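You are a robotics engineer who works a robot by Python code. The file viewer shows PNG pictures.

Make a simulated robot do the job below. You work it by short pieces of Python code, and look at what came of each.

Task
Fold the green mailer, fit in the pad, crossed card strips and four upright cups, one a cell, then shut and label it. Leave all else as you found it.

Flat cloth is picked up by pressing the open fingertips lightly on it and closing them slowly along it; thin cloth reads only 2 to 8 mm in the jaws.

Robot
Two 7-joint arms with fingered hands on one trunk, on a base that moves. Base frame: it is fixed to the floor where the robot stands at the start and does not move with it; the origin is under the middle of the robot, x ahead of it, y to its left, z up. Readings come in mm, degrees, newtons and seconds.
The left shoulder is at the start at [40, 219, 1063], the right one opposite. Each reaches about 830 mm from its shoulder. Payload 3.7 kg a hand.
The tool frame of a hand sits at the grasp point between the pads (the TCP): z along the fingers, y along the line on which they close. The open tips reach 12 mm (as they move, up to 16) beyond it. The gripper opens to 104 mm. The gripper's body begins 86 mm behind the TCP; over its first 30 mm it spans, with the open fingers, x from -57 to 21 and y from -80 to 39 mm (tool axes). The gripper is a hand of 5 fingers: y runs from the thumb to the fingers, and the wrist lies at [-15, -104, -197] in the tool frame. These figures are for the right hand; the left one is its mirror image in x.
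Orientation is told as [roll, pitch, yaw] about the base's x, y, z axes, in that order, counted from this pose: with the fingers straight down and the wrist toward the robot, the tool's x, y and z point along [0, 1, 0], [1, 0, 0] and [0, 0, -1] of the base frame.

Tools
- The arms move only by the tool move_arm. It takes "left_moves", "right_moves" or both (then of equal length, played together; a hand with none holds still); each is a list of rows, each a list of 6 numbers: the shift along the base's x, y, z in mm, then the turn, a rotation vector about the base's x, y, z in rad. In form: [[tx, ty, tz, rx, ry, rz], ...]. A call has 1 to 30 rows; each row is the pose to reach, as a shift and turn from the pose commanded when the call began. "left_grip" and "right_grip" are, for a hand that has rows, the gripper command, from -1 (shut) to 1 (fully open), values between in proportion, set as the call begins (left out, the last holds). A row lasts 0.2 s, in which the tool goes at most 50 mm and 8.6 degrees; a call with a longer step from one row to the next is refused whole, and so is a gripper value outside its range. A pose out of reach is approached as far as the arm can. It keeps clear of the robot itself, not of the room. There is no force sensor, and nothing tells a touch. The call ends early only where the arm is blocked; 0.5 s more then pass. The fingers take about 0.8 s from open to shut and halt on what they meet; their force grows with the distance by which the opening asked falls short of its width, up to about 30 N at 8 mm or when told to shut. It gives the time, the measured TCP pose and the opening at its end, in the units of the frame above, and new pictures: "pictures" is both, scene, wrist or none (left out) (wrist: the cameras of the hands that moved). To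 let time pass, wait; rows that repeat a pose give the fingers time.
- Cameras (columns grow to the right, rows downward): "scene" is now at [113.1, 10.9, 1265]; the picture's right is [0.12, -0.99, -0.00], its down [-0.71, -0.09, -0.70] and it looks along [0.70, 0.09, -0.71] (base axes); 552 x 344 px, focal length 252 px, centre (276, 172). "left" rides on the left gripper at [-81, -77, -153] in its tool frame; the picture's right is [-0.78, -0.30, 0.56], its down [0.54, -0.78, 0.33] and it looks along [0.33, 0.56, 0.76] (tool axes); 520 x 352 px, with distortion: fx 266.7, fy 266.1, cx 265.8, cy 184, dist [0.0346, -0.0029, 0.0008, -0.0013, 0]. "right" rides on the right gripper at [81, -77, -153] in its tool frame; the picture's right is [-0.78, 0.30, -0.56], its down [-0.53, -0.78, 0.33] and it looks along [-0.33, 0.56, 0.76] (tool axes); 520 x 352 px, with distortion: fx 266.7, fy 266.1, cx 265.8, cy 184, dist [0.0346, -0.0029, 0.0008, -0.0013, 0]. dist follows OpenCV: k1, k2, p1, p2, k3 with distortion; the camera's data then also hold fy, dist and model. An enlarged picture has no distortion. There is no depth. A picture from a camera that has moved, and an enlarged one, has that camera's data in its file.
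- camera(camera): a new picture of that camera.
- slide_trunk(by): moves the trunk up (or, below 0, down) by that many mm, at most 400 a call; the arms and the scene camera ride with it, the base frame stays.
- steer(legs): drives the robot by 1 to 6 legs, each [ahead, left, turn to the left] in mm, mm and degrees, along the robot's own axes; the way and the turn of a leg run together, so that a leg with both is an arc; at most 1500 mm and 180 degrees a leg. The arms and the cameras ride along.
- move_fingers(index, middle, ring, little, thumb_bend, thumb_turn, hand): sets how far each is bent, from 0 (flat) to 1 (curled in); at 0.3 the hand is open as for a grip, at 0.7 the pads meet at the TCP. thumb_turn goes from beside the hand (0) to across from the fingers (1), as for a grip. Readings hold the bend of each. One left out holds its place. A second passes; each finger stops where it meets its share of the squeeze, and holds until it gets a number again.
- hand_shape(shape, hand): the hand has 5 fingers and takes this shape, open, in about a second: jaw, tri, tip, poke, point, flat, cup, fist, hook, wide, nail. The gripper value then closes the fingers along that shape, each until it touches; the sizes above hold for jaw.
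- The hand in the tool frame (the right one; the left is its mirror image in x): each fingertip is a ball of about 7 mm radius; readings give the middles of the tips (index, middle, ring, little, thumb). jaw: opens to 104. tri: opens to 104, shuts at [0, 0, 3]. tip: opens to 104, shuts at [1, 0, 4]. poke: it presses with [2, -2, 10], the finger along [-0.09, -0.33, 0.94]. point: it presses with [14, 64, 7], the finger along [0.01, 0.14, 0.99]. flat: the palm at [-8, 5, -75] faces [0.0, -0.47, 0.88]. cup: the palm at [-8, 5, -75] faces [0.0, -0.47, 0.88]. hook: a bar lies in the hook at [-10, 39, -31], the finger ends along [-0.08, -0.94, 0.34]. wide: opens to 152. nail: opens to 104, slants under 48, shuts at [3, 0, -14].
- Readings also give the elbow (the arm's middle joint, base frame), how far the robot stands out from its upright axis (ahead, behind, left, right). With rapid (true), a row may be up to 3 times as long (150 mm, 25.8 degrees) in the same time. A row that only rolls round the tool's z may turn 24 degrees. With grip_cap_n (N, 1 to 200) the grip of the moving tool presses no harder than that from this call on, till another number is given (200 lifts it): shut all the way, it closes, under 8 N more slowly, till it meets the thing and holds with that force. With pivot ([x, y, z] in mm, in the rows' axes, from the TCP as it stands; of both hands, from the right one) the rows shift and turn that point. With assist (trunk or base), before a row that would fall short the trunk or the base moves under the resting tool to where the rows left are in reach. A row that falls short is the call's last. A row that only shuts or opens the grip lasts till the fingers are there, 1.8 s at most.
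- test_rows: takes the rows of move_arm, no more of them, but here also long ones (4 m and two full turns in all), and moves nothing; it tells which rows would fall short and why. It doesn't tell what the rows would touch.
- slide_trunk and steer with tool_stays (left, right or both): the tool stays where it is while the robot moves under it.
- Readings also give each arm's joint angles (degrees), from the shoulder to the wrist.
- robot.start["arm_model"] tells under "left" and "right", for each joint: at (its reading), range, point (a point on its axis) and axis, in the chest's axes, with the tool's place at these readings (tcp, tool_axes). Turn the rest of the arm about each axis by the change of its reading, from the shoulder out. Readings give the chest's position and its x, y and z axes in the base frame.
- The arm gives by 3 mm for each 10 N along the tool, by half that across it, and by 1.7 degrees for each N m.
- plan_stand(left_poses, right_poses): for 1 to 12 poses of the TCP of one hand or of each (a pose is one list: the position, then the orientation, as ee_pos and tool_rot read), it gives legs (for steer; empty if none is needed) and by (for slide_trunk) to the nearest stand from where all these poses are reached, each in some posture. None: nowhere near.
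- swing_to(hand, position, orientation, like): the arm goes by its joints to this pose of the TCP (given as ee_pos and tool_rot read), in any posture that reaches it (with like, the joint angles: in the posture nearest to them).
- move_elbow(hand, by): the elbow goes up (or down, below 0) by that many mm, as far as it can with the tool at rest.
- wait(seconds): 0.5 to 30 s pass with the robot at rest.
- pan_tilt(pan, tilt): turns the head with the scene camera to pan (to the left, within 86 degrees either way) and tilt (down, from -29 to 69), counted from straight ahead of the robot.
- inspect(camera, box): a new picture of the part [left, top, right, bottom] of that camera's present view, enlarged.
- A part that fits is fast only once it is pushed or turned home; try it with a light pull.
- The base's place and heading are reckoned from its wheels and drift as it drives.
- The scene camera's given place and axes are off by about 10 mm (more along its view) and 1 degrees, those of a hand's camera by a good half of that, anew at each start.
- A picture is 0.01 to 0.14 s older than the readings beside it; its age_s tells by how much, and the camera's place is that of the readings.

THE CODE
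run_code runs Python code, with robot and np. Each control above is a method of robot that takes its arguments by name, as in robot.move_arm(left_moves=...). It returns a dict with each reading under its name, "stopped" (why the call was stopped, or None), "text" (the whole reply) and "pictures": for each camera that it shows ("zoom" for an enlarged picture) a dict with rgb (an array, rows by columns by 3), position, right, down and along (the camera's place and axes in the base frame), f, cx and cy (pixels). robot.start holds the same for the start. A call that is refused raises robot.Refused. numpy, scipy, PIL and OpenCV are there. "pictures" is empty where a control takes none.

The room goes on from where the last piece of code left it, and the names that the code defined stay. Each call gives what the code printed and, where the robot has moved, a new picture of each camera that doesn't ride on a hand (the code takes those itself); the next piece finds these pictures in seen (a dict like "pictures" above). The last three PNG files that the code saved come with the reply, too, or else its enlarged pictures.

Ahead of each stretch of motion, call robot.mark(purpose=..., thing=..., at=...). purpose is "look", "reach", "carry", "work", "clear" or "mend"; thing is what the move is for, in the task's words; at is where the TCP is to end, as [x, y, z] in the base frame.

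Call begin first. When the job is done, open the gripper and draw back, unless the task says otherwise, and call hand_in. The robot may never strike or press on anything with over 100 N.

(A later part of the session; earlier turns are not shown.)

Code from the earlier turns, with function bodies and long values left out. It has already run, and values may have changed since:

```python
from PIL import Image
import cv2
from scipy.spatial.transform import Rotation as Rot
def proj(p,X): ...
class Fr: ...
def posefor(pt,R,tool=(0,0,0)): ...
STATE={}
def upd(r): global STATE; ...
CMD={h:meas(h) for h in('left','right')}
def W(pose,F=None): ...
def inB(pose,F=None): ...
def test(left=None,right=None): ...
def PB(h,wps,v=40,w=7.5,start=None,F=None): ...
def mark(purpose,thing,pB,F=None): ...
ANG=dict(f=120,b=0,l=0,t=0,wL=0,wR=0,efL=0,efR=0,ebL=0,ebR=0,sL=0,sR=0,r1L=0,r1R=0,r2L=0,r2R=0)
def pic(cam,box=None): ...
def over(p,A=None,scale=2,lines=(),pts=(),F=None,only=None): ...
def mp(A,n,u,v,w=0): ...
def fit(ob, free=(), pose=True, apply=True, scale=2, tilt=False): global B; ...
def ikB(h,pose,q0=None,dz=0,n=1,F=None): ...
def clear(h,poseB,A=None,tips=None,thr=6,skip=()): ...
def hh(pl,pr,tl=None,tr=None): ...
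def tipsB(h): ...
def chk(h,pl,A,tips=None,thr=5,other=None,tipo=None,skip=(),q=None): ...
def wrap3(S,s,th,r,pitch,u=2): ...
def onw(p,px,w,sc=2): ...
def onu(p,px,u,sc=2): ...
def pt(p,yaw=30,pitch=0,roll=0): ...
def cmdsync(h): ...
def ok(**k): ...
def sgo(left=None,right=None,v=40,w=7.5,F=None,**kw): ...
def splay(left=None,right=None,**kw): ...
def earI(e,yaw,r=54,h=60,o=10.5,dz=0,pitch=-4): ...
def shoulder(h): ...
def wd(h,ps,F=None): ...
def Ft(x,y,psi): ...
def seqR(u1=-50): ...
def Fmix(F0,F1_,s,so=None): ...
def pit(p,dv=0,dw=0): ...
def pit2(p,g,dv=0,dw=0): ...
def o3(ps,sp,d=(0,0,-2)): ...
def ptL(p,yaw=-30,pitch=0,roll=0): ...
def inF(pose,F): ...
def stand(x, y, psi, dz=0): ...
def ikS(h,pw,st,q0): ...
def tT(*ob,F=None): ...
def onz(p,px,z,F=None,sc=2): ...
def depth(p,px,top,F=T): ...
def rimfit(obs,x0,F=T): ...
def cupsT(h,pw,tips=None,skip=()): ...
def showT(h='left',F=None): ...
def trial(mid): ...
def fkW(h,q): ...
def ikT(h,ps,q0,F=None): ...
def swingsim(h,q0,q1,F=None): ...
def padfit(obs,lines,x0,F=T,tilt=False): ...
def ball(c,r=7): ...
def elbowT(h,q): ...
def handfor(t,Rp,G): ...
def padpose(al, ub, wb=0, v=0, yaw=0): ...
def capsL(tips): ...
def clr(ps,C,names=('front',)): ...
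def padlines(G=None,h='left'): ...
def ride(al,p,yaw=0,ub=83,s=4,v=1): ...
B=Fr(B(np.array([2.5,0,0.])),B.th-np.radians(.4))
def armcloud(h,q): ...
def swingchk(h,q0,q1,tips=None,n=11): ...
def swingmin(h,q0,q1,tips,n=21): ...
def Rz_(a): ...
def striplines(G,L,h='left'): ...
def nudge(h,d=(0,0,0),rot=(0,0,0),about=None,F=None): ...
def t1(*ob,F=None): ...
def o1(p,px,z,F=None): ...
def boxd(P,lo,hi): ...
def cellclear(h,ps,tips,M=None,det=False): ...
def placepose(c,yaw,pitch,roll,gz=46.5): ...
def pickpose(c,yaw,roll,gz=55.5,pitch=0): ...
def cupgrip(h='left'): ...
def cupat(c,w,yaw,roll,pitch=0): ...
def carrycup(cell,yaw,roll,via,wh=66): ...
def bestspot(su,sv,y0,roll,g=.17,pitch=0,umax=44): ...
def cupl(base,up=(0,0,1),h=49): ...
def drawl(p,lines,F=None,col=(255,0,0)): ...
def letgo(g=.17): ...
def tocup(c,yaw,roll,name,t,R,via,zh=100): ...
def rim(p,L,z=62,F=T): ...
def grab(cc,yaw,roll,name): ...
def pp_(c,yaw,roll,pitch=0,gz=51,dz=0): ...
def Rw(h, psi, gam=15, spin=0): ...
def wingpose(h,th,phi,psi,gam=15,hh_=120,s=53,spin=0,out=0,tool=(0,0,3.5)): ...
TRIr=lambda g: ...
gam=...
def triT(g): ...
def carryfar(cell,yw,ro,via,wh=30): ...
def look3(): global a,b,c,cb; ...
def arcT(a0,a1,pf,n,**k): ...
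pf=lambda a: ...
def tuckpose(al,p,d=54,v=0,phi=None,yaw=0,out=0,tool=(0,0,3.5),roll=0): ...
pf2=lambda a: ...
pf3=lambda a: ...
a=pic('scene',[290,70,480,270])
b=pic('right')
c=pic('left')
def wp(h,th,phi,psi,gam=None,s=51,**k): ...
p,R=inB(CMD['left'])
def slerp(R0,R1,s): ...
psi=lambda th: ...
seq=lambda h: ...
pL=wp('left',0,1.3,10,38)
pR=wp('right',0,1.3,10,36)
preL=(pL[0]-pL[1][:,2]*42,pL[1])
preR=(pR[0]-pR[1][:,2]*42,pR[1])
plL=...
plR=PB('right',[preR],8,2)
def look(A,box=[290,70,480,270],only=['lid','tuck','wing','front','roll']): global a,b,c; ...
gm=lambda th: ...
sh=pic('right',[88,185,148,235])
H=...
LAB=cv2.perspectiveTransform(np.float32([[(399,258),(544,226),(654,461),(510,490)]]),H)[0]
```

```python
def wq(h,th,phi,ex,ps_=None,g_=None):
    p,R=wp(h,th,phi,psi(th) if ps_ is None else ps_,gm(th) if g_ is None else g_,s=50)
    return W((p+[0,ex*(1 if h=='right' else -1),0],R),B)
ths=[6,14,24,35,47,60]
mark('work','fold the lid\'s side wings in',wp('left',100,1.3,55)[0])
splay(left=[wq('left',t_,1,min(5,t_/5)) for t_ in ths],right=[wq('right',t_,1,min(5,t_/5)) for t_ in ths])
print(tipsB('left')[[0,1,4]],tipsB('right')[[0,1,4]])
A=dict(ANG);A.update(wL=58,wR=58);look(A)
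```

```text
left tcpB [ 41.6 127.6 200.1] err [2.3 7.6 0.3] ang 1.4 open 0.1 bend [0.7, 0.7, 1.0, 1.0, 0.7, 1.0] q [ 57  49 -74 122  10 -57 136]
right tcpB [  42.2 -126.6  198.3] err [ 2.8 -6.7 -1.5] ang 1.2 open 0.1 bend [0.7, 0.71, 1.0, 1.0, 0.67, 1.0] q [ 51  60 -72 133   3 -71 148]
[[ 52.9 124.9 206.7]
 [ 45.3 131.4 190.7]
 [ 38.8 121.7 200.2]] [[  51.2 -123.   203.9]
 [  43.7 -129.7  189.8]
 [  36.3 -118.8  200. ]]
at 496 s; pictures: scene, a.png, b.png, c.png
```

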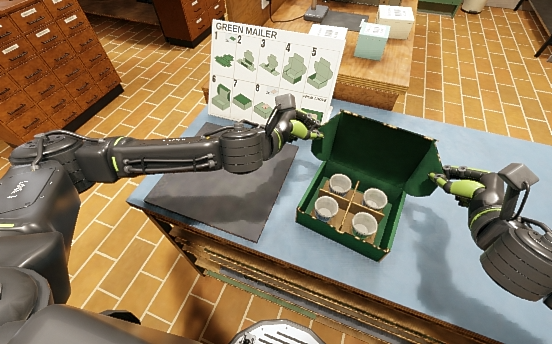

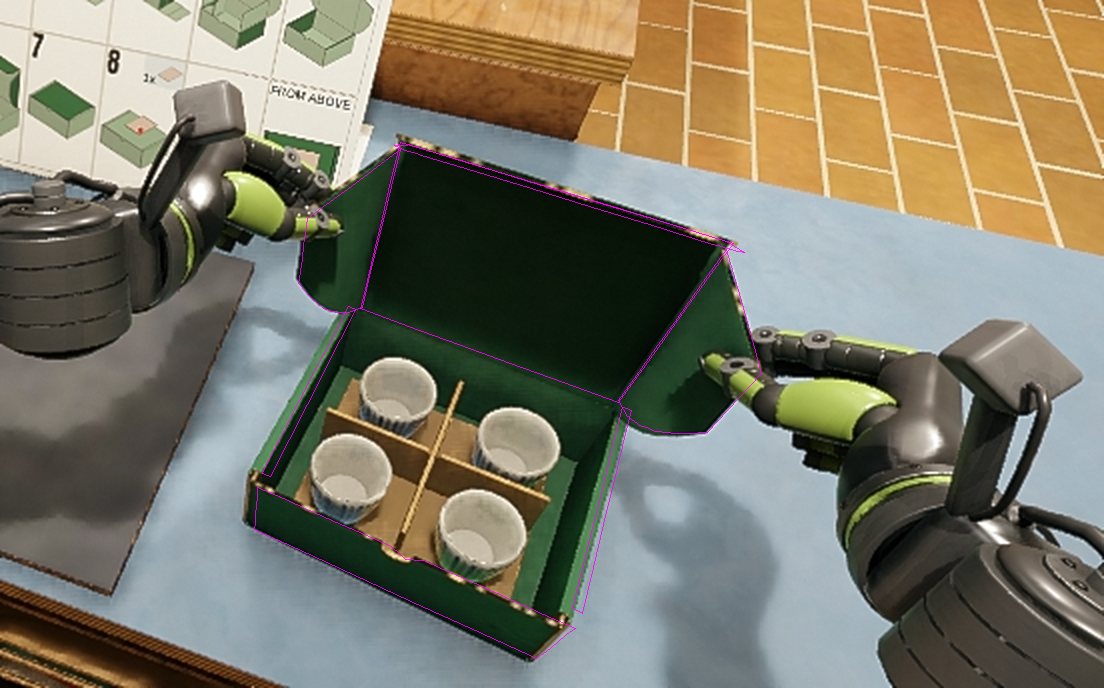

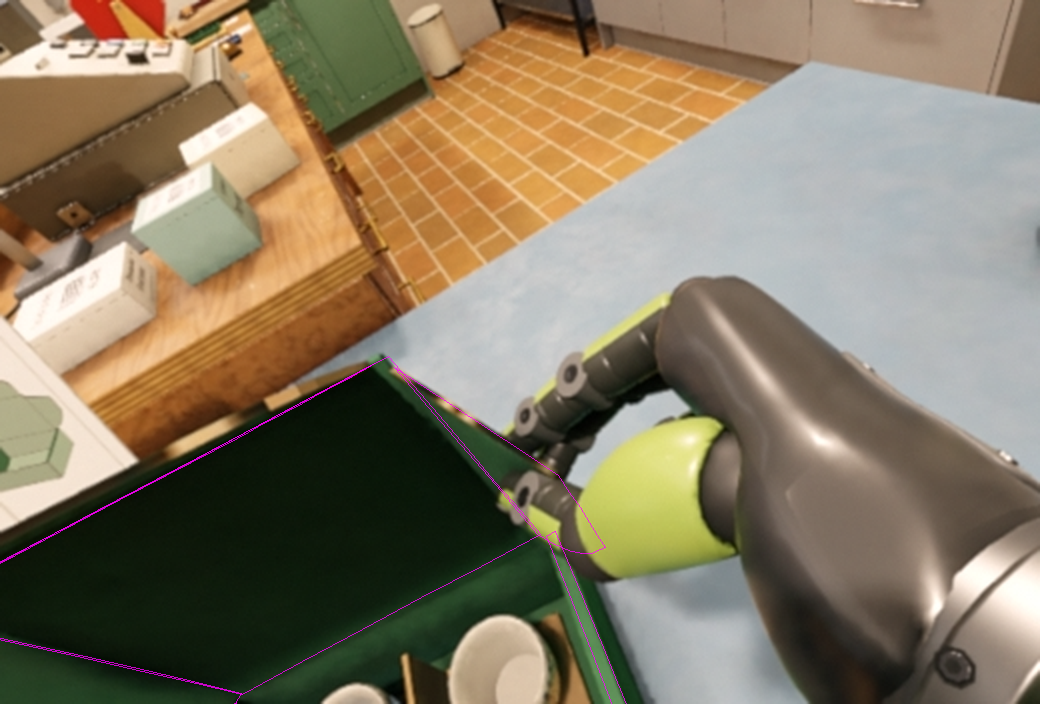

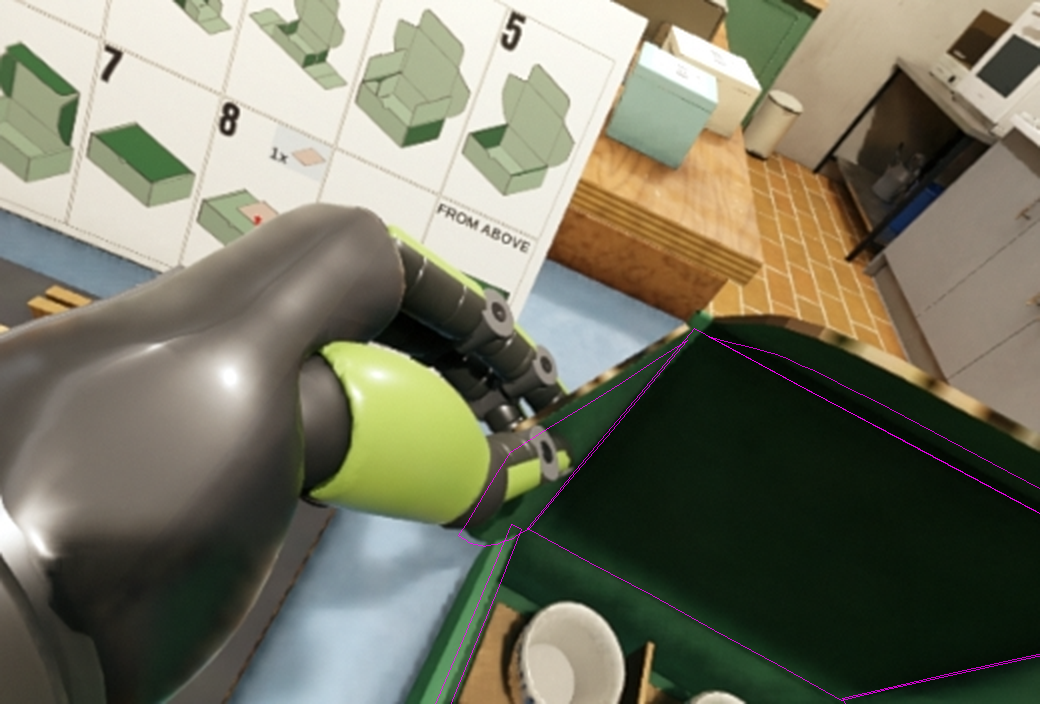

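```python
ths=[(72,6),(84,7),(94,8),(101,8.5)]
splay(left=[wq('left',t_,1,e_) for t_,e_ in ths],right=[wq('right',t_,1,e_) for t_,e_ in ths])
print(tipsB('left')[[0,1,4]],tipsB('right')[[0,1,4]])
A=dict(ANG);A.update(wL=100,wR=100);look(A)
```

```text
left tcpB [ 33.7  97.4 202.7] err [ 1.8 16.   3.1] ang 3.8 open 0.2 bend [0.65, 0.69, 1.0, 1.0, 0.71, 1.0] q [ 53  31 -75 122  -7 -91 148]
right tcpB [ 34.5 -92.6 198.4] err [  2.5 -11.2  -1.2] ang 3.1 open 2.4 bend [0.66, 0.7, 1.0, 1.0, 0.67, 0.99] q [  47   37  -72  130  -11 -106  152]
[[ 46.7 103.9 207.2]
 [ 37.2 104.8 191.8]
 [ 35.3  89.6 205.7]] [[ 42.8 -95.8 198.4]
 [ 37.8 -99.9 189.9]
 [ 33.3 -82.7 201.6]]
at 497 s; pictures: scene, a.png, b.png, c.png
```

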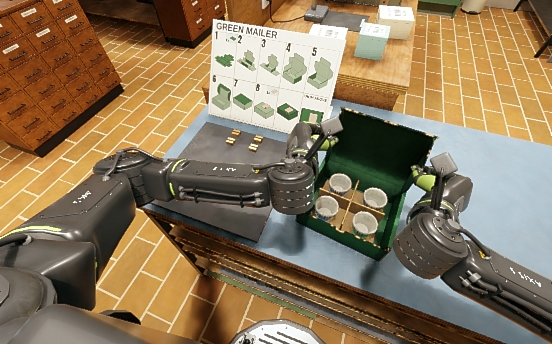

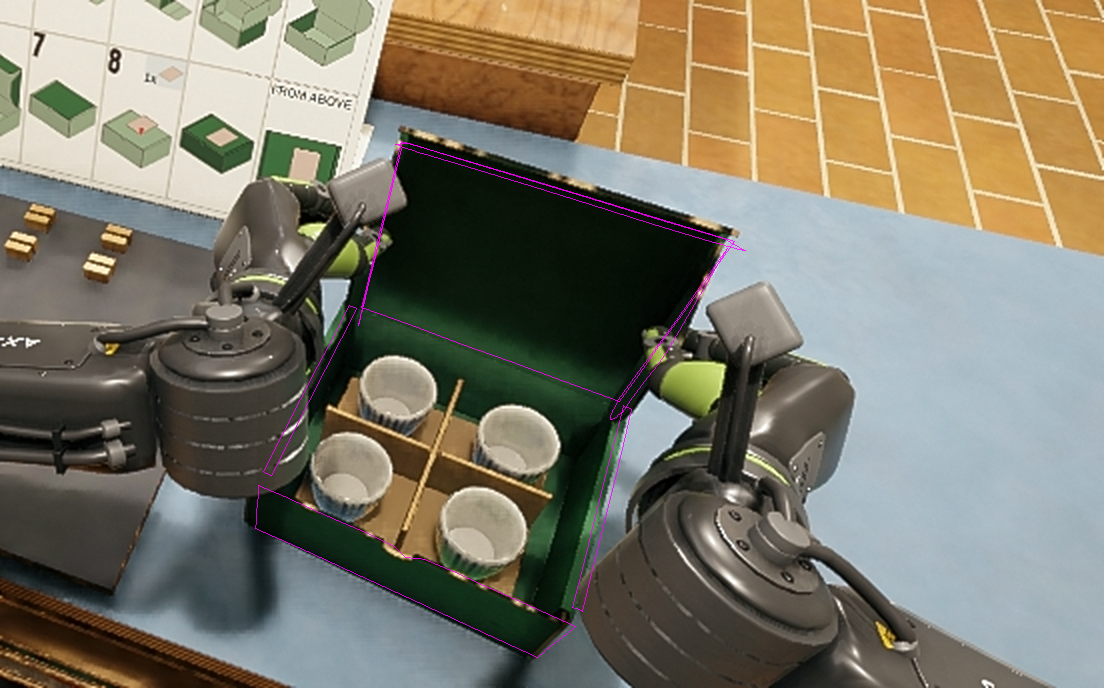

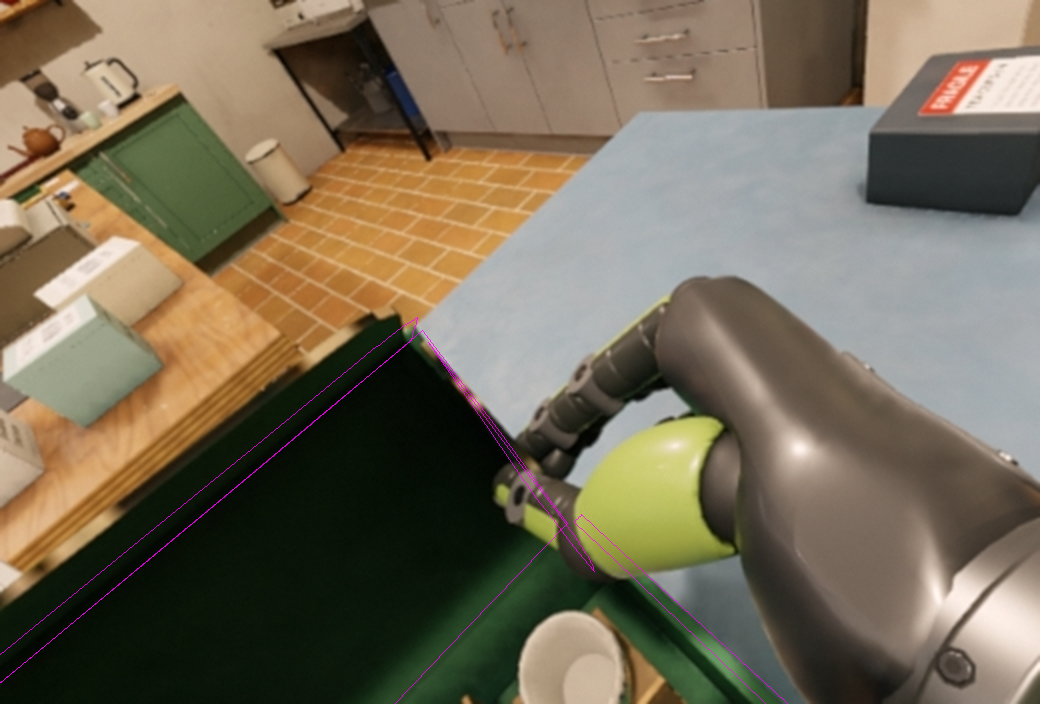

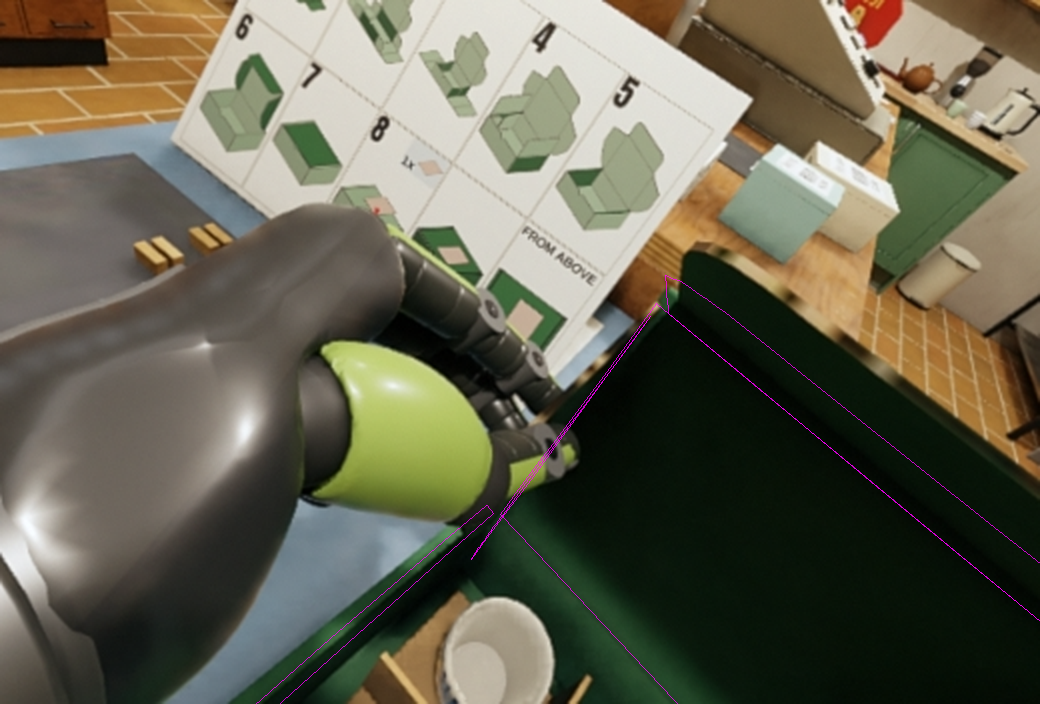

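```python
a=pic('scene',[290,150,430,270]);Image.fromarray(a['rgb']).resize((1104,688),Image.BICUBIC).save('a.png')
b=pic('right',[190,150,400,352]);Image.fromarray(gam(b['rgb']) if False else (255*(b['rgb']/255.)**.55).astype(np.uint8)).resize((1040,704),Image.BICUBIC).save('b.png')
c=pic('left',[150,140,380,352]);Image.fromarray((255*(c['rgb']/255.)**.55).astype(np.uint8)).resize((1040,704),Image.BICUBIC).save('c.png')
```

```text
at 497 s; pictures: a.png, b.png, c.png
```

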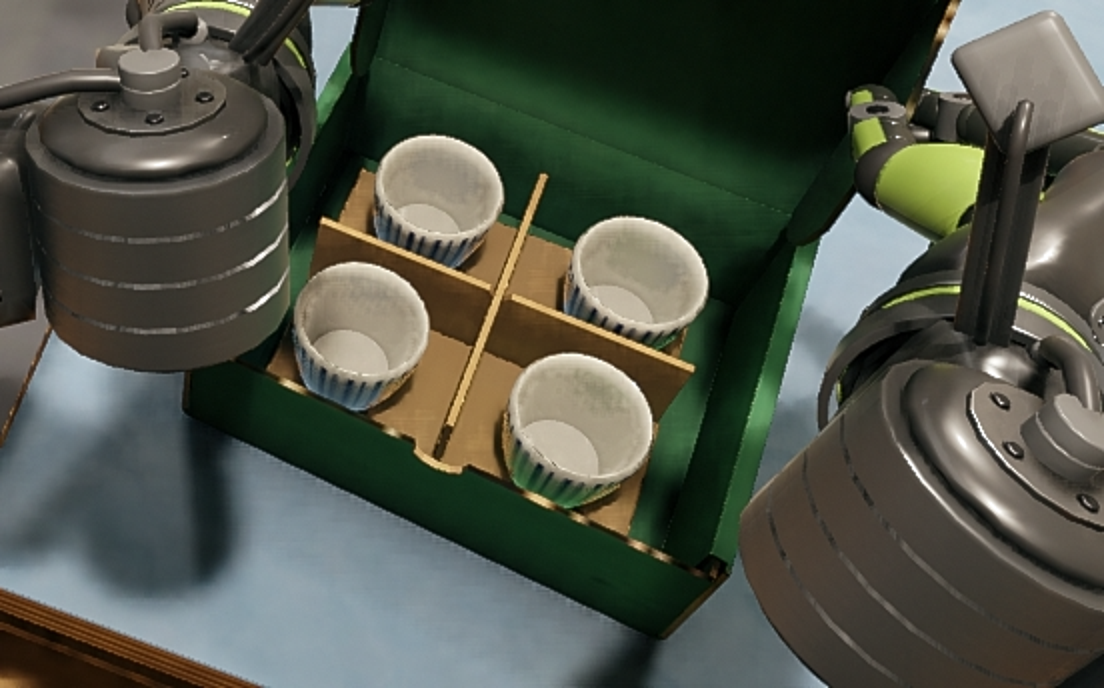

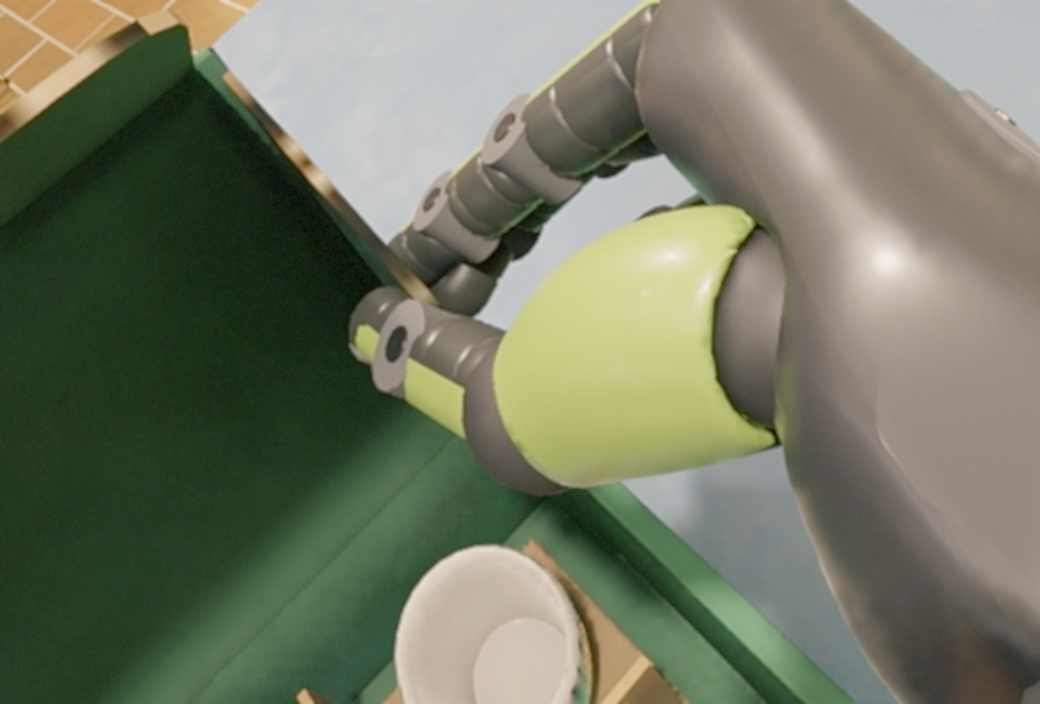

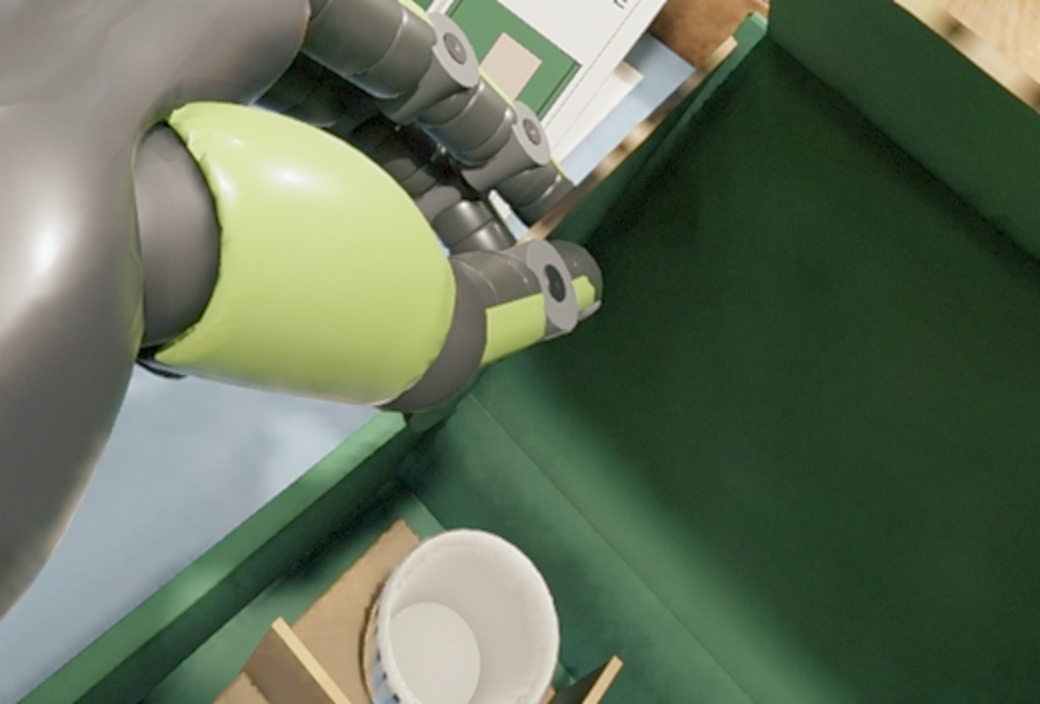

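```python
def rigid2(P0,P1):
    P0=np.array(P0,float);P1=np.array(P1,float);c0=P0.mean(0);c1=P1.mean(0);a_,b_=P0-c0,P1-c1
    th=np.arctan2((a_[:,0]*b_[:,1]-a_[:,1]*b_[:,0]).sum(),(a_*b_).sum());Rm=np.array([[np.cos(th),-np.sin(th)],[np.sin(th),np.cos(th)]])
    d=c1-Rm@c0;print('shift',d.round(1),'turn',round(np.degrees(th),2),'res',np.abs(P0@Rm.T+d-P1).max().round(1));return d,th
ST0=[(-.7,85),(3,-79.9),(-67.9,1.1),(71.1,5.4)]
d,th=rigid2(ST0,[onz(a,px,56,B)[:2] for px in((322,220),(694,369),(450,425),(545,176))])
B1=Fr(B(np.r_[d,0]),B.th+th)
for th_ in(85,90,95,100):
    A=dict(ANG);A.update(wL=th_,wR=th_,l=0)
    print(th_,'R',(proj(b,B1(np.array([mp(A,'wingR',323,-100,-1.25),mp(A,'wingR',300,-165,-1.25)])))*2).round().tolist(),'L',(proj(c,B1(np.array([mp(A,'wingL',323,100,-1.25),mp(A,'wingL',300,165,-1.25)])))*2).round().tolist(),'scene R',(proj(a,B1(mp(A,'wingR',237.5,-165,-1.25)))*2).round().tolist(),'L',(proj(a,B1(mp(A,'wingL',237.5,165,-1.25)))*2).round().tolist())
A=dict(ANG);A.update(wL=90,wR=95,l=0)
over(a,A,F=B1,only=['lid','wing','front','roll']).save('a.png')
```

```text
shift [0.5 4.1] turn -1.17 res 0.8
85 R [[241.0, 87.0], [483.0, 286.0]] L [[707.0, 53.0], [453.0, 226.0]] scene R [[857.0, 245.0]] L [[327.0, 41.0]]
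90 R [[241.0, 88.0], [461.0, 310.0]] L [[708.0, 54.0], [474.0, 250.0]] scene R [[839.0, 239.0]] L [[340.0, 47.0]]
95 R [[240.0, 89.0], [437.0, 333.0]] L [[709.0, 55.0], [497.0, 273.0]] scene R [[823.0, 232.0]] L [[354.0, 52.0]]
100 R [[239.0, 90.0], [410.0, 354.0]] L [[709.0, 56.0], [522.0, 295.0]] scene R [[806.0, 224.0]] L [[369.0, 56.0]]
at 497 s; pictures: a.png
```

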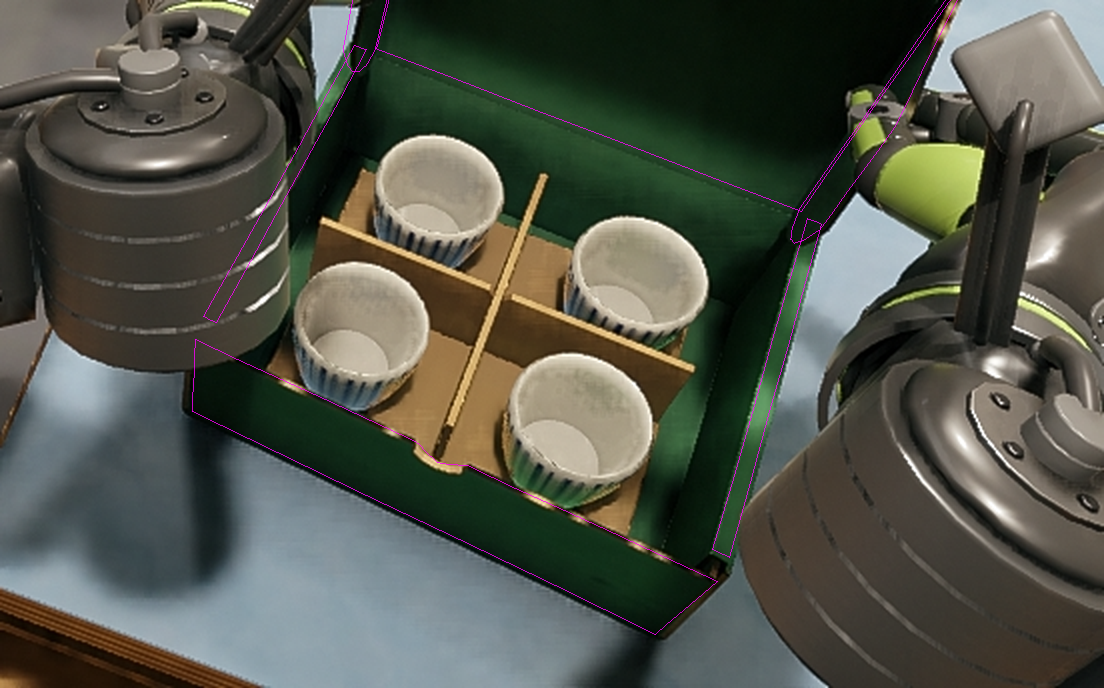

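```python
B=B1
mark('work','hold the lid\'s side wings in past square',inB(CMD['left'])[0])
mv={}
for h,dd in(('left',4.5),('right',3.5)):
    p,R=inB(CMD[h]);s_=-1 if h=='left' else 1
    mv[h]=[W((p+np.array([-2.5,s_*dd,0])*k,R),B) for k in(.6,1)]
splay(**mv,lg=-.75,rg=-.75)
print(tipsB('left')[[0,1,4]],tipsB('right')[[0,1,4]])
def look2(A,box=[290,100,460,270]):
    global a,b,c
    a=pic('scene',box);over(a,A,only=['lid','wing','front','roll','tuck']).save('a.png')
    b=pic('right',[150,120,420,352]);b['rgb']=(255*(b['rgb']/255.)**.6).astype(np.uint8);over(b,A,only=['lid','wing','roll','tuck']).save('b.png')
    c=pic('left',[130,120,400,352]);c['rgb']=(255*(c['rgb']/255.)**.6).astype(np.uint8);over(c,A,only=['lid','wing','roll','tuck']).save('c.png')
A=dict(ANG);A.update(wL=98,wR=98,l=0);look2(A)
```

```text
left tcpB [ 27.7  76.1 201.5] err [0.3 2.7 1.9] ang 1.0 open 15.4 bend [0.59, 0.65, 1.0, 1.0, 0.65, 1.0] q [ 52  30 -75 123  -6 -90 148]
right tcpB [ 33.1 -83.8 199.3] err [ 2.4 -2.4 -0.3] ang 0.7 open 14.6 bend [0.62, 0.65, 1.0, 1.0, 0.63, 0.98] q [  44   35  -69  130  -13 -103  150]
[[ 45.6  88.3 205. ]
 [ 33.6  88.8 190.1]
 [ 23.8  62.2 202.3]] [[ 47.4 -92.8 199.2]
 [ 40.2 -94.7 190.4]
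 [ 27.6 -68.8 204.2]]
at 498 s; pictures: scene, a.png, b.png, c.png
```

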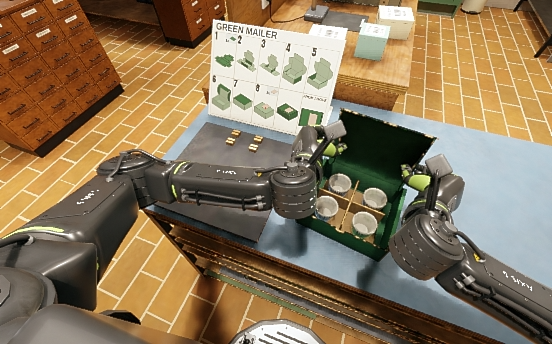

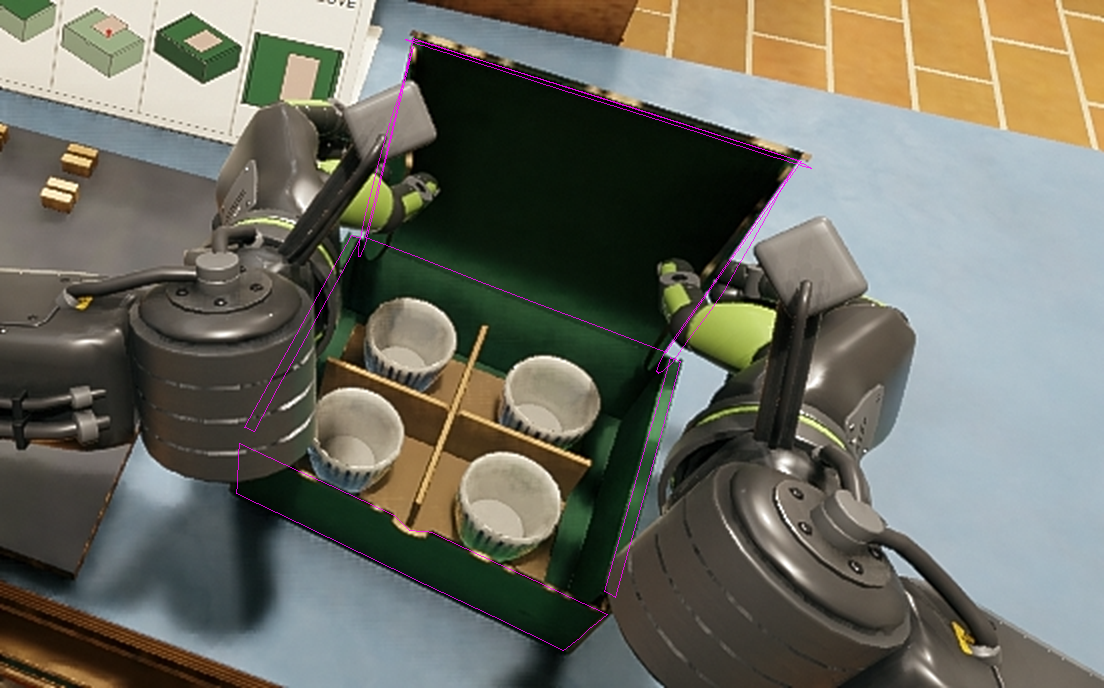

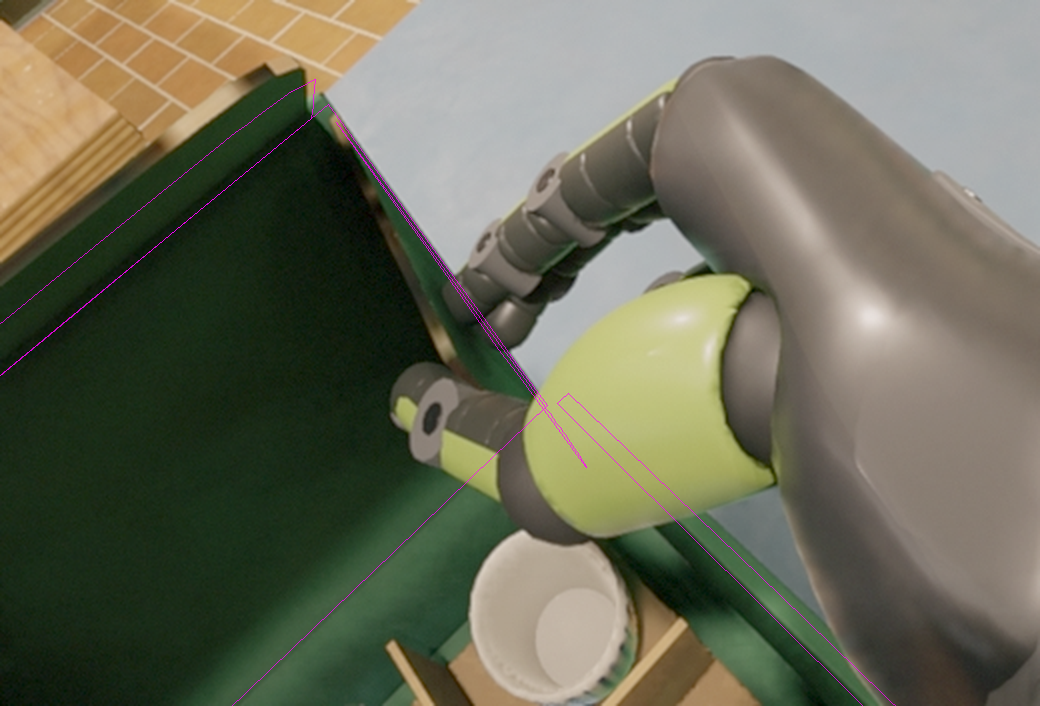

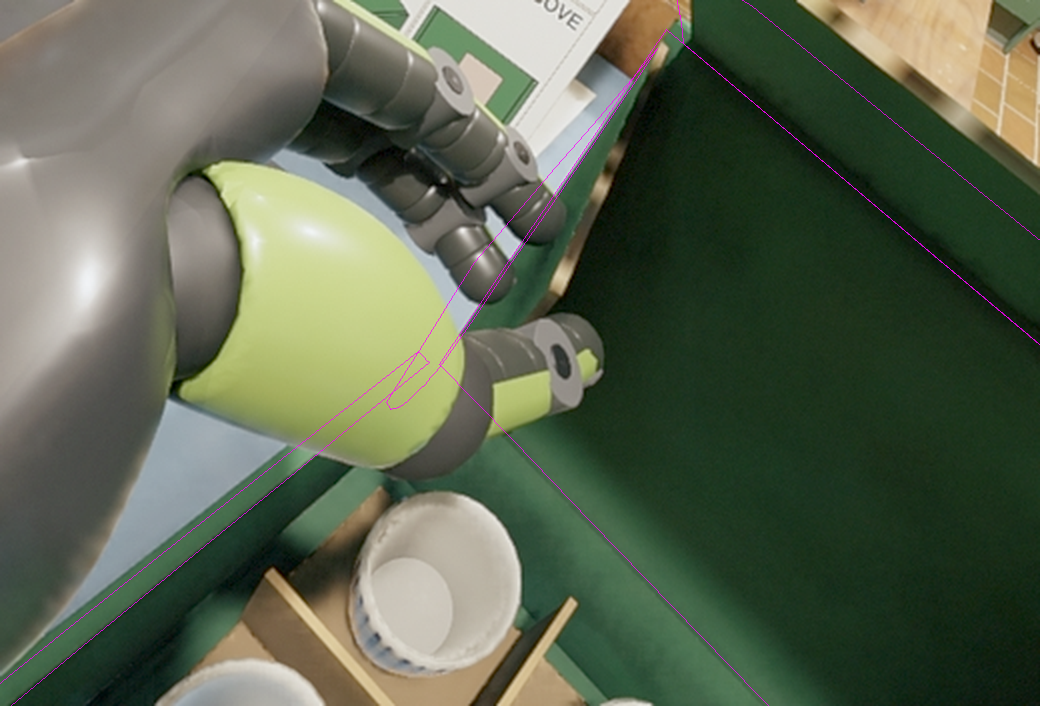

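```python
HG=np.array([86.0,0,78.7]);ANG['l']=0;ANG['t']=50
base={}
for h in('left','right'):
    p,R=inB(CMD[h]);tp=np.array(STATE[h+'_fingertips']);base[h]=(p,R,tp[:2].mean(0),tp)
def lowp(h,ph,follow=.25,dpsi=-.08,outv=0):
    p,R,tc_,tp=base[h];s_=1 if h=='left' else -1
    Ry=Rot.from_euler('y',-ph,degrees=True).as_matrix()
    cpt=HG+Ry@(p+R@tc_-HG)+[0,s_*outv,0]
    R2=Rot.from_euler('z',s_*dpsi*ph,degrees=True).as_matrix()@Rot.from_euler('y',-ph*follow,degrees=True).as_matrix()@R
    return posefor(cpt,R2,tc_)
for fo,dp in((0,-.1),(.2,-.1),(.2,-.25),(.3,-.3)):
  for h in('left','right'):
    qq=np.array(STATE[h+'_joint angles'])
    for ph in(15,30,42,52):
        ps=lowp(h,ph,fo,dp);qq,e=ikB(h,ps,qq);A=dict(ANG);A.update(l=ph,wL=108,wR=105)
    print(fo,dp,h,ps[0].round(),qq.round(),round(e,1),clear(h,ps,A,base[h][3],12),elbowT(h,qq))
  print(hh(lowp('left',52,fo,dp),lowp('right',52,fo,dp),base['left'][3],base['right'][3]))
```

```text
0 -0.1 left [-48.  75. 118.] [ 41.  38. -86. 127. -23. -81. 155.] 0.0 ['tuck-th -5', 'wingL-f0 0', 'wingL-f1 10', 'wingL-t0 -7', 'wingL-t1 -2', 'wingL-t4 10'] [-85. 466. 214.]
0 -0.1 right [-45. -82. 120.] [ 32.  40. -82. 132. -29. -98. 158.] 0.0 ['tuck-th -3', 'wingR-f0 4', 'wingR-t0 -6', 'wingR-t1 -1', 'wingR-t4 8'] [-115. -340.  197.]
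th-th 102
0.2 -0.1 left [-48.  75. 116.] [ 37.  38. -89. 123. -40. -78. 164.] 0.0 ['tuck-th 10', 'wingL-f0 1', 'wingL-f1 10', 'wingL-t0 -8', 'wingL-t1 -3', 'wingL-t4 9'] [-98. 467. 204.]
0.2 -0.1 right [-45. -82. 118.] [ 31.  39. -87. 127. -44. -96. 164.] 0.0 ['tuck-th 10', 'wingR-f0 5', 'wingR-t0 -6', 'wingR-t1 -1', 'wingR-t4 7'] [-124. -339.  191.]
th-th 102
0.2 -0.25 left [-50.  77. 116.] [ 37.  44. -88. 123. -40. -66. 164.] 0.0 ['wingL-f0 1', 'wingL-f1 11', 'wingL-t0 -7', 'wingL-t1 -2', 'wingL-t4 5'] [-109.  491.  220.]
0.2 -0.25 right [-46. -84. 118.] [ 30.  46. -87. 129. -44. -85. 165.] 0.0 ['wingR-f0 5', 'wingR-t0 -7', 'wingR-t1 -1', 'wingR-t4 3'] [-136. -366.  210.]
th-th 113
0.3 -0.3 left [-50.  77. 115.] [ 33.  45. -86. 120. -49. -60. 170.] 0.0 ['wingL-f0 2', 'wingL-f1 12', 'wingL-t0 -7', 'wingL-t1 -2', 'wingL-t4 4', 'wingL-th 12'] [-124.  496.  213.]
0.3 -0.3 right [-47. -85. 117.] [ 29.  47. -88. 126. -53. -81. 170.] 0.1 ['wingR-f0 6', 'wingR-t0 -7', 'wingR-t1 -1', 'wingR-t4 2', 'wingR-th 12'] [-145. -372.  211.]
th-th 118
at 498 s; pictures: none, as the robot has not moved
```

```python
lw=lambda h,ph: W(lowp(h,ph,.2,-.2,min(2,ph/10)),B)
print(test(left=[lw('left',x) for x in(5,12,20,28,36,44,52)],right=[lw('right',x) for x in(5,12,20,28,36,44,52)])[:120])
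mark('work','lower the lid, wings into the box',lowp('left',52,.2,-.2)[0])
phs=(4,11,19,28)
splay(left=[lw('left',x) for x in phs],right=[lw('right',x) for x in phs])
print(tipsB('left')[[0,1,4]],tipsB('right')[[0,1,4]])
A=dict(ANG);A.update(wL=105,wR=103,l=28);look2(A)
```

```text
every row is in reach
left fingertips at the last pose, as now bent (base frame): [[603.0, 258.0, 926.0], [595.0, 259.0,
left tcpB [-22.6  75.  160.1] err [ 1.  -1.7 -2.7] ang 0.4 open 12.2 bend [0.65, 0.66, 0.95, 0.96, 0.65, 1.0] q [ 43  38 -82 128 -23 -80 154]
right tcpB [-19.5 -84.5 162.8] err [ 0.5  0.  -1.2] ang 0.2 open 13.8 bend [0.65, 0.66, 0.95, 0.96, 0.65, 1.0] q [ 29  39 -72 134 -32 -94 151]
[[ -9.1  81.  167.5]
 [-14.1  85.1 150. ]
 [-30.2  61.1 158.4]] [[ -4.9 -89.9 170. ]
 [-11.8 -94.8 153.9]
 [-26.5 -72.2 160.1]]
at 499 s; pictures: scene, a.png, b.png, c.png
```

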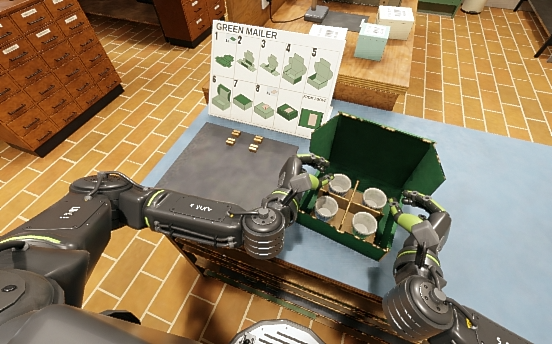

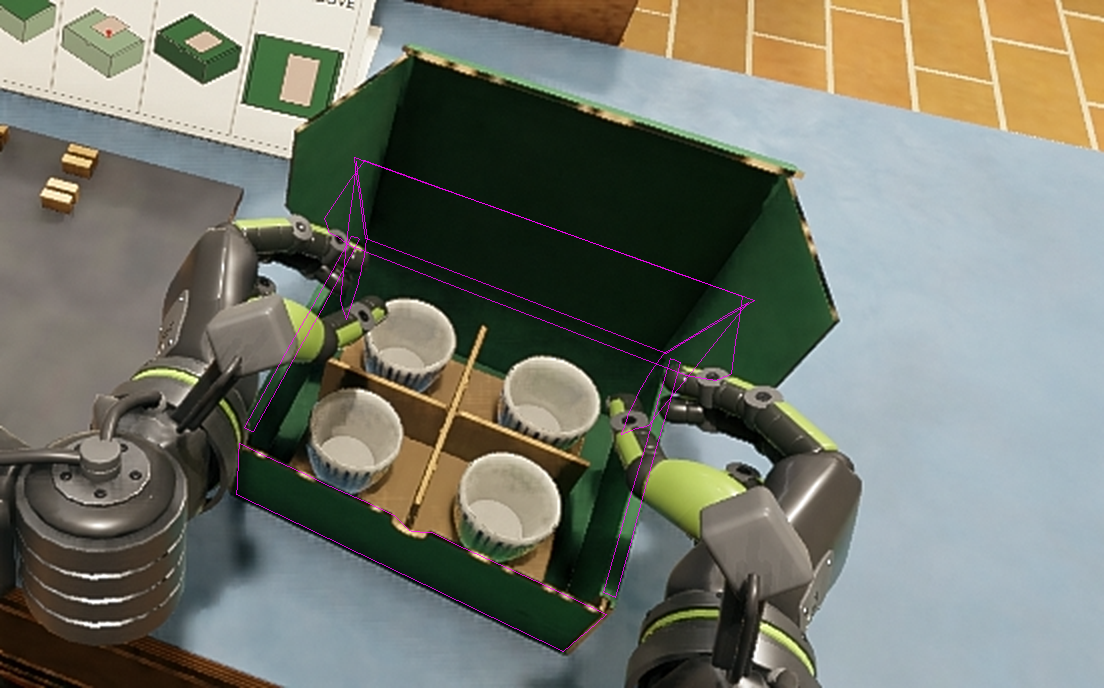

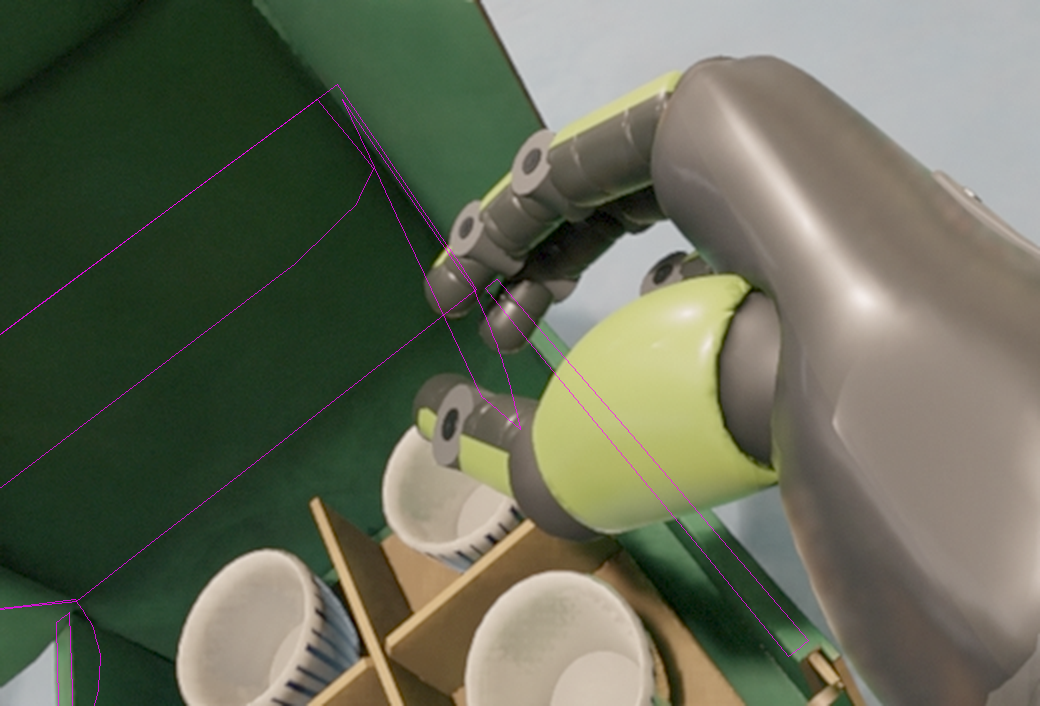

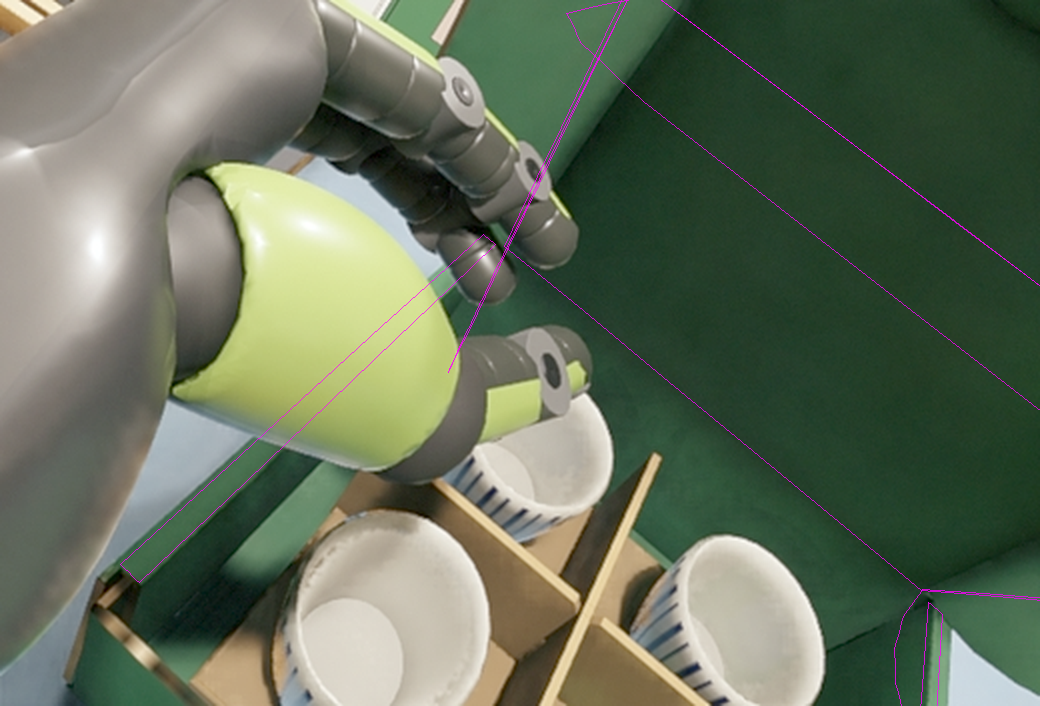

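```python
ANG.update(wL=52,wR=52,l=2)
fit([(a,'wingL',(300,165),(297,130)),(a,'wingL',(237.5,165),(287,205)),(a,'wingR',(300,-165),(837,320)),(a,'wingR',(237.5,-165),(777,388)),(a,'lid',(330.5,97.5),(409,56)),(a,'lid',(330.5,-97.5),(792,174)),(a,'tuck',(400,-75),(745,160))],free=('wL','wR','l','t'),pose=False)
b=pic('right');c=pic('left')
over(a,ANG,only=['lid','wing','front','roll','tuck']).save('a.png');over(b,ANG,only=['lid','wing','roll','tuck']).save('b.png');over(c,ANG,only=['lid','wing','roll','tuck']).save('c.png')
```

```text
shift [0. 0.] turn 0.0 {'wL': np.float64(54.8), 'wR': np.float64(53.3), 'l': np.float64(2.1), 't': np.float64(52.6)} res [ 0.6  0.1  1.5  1.   4.7  3.2 12.1]
at 499 s; pictures: a.png, b.png, c.png
```

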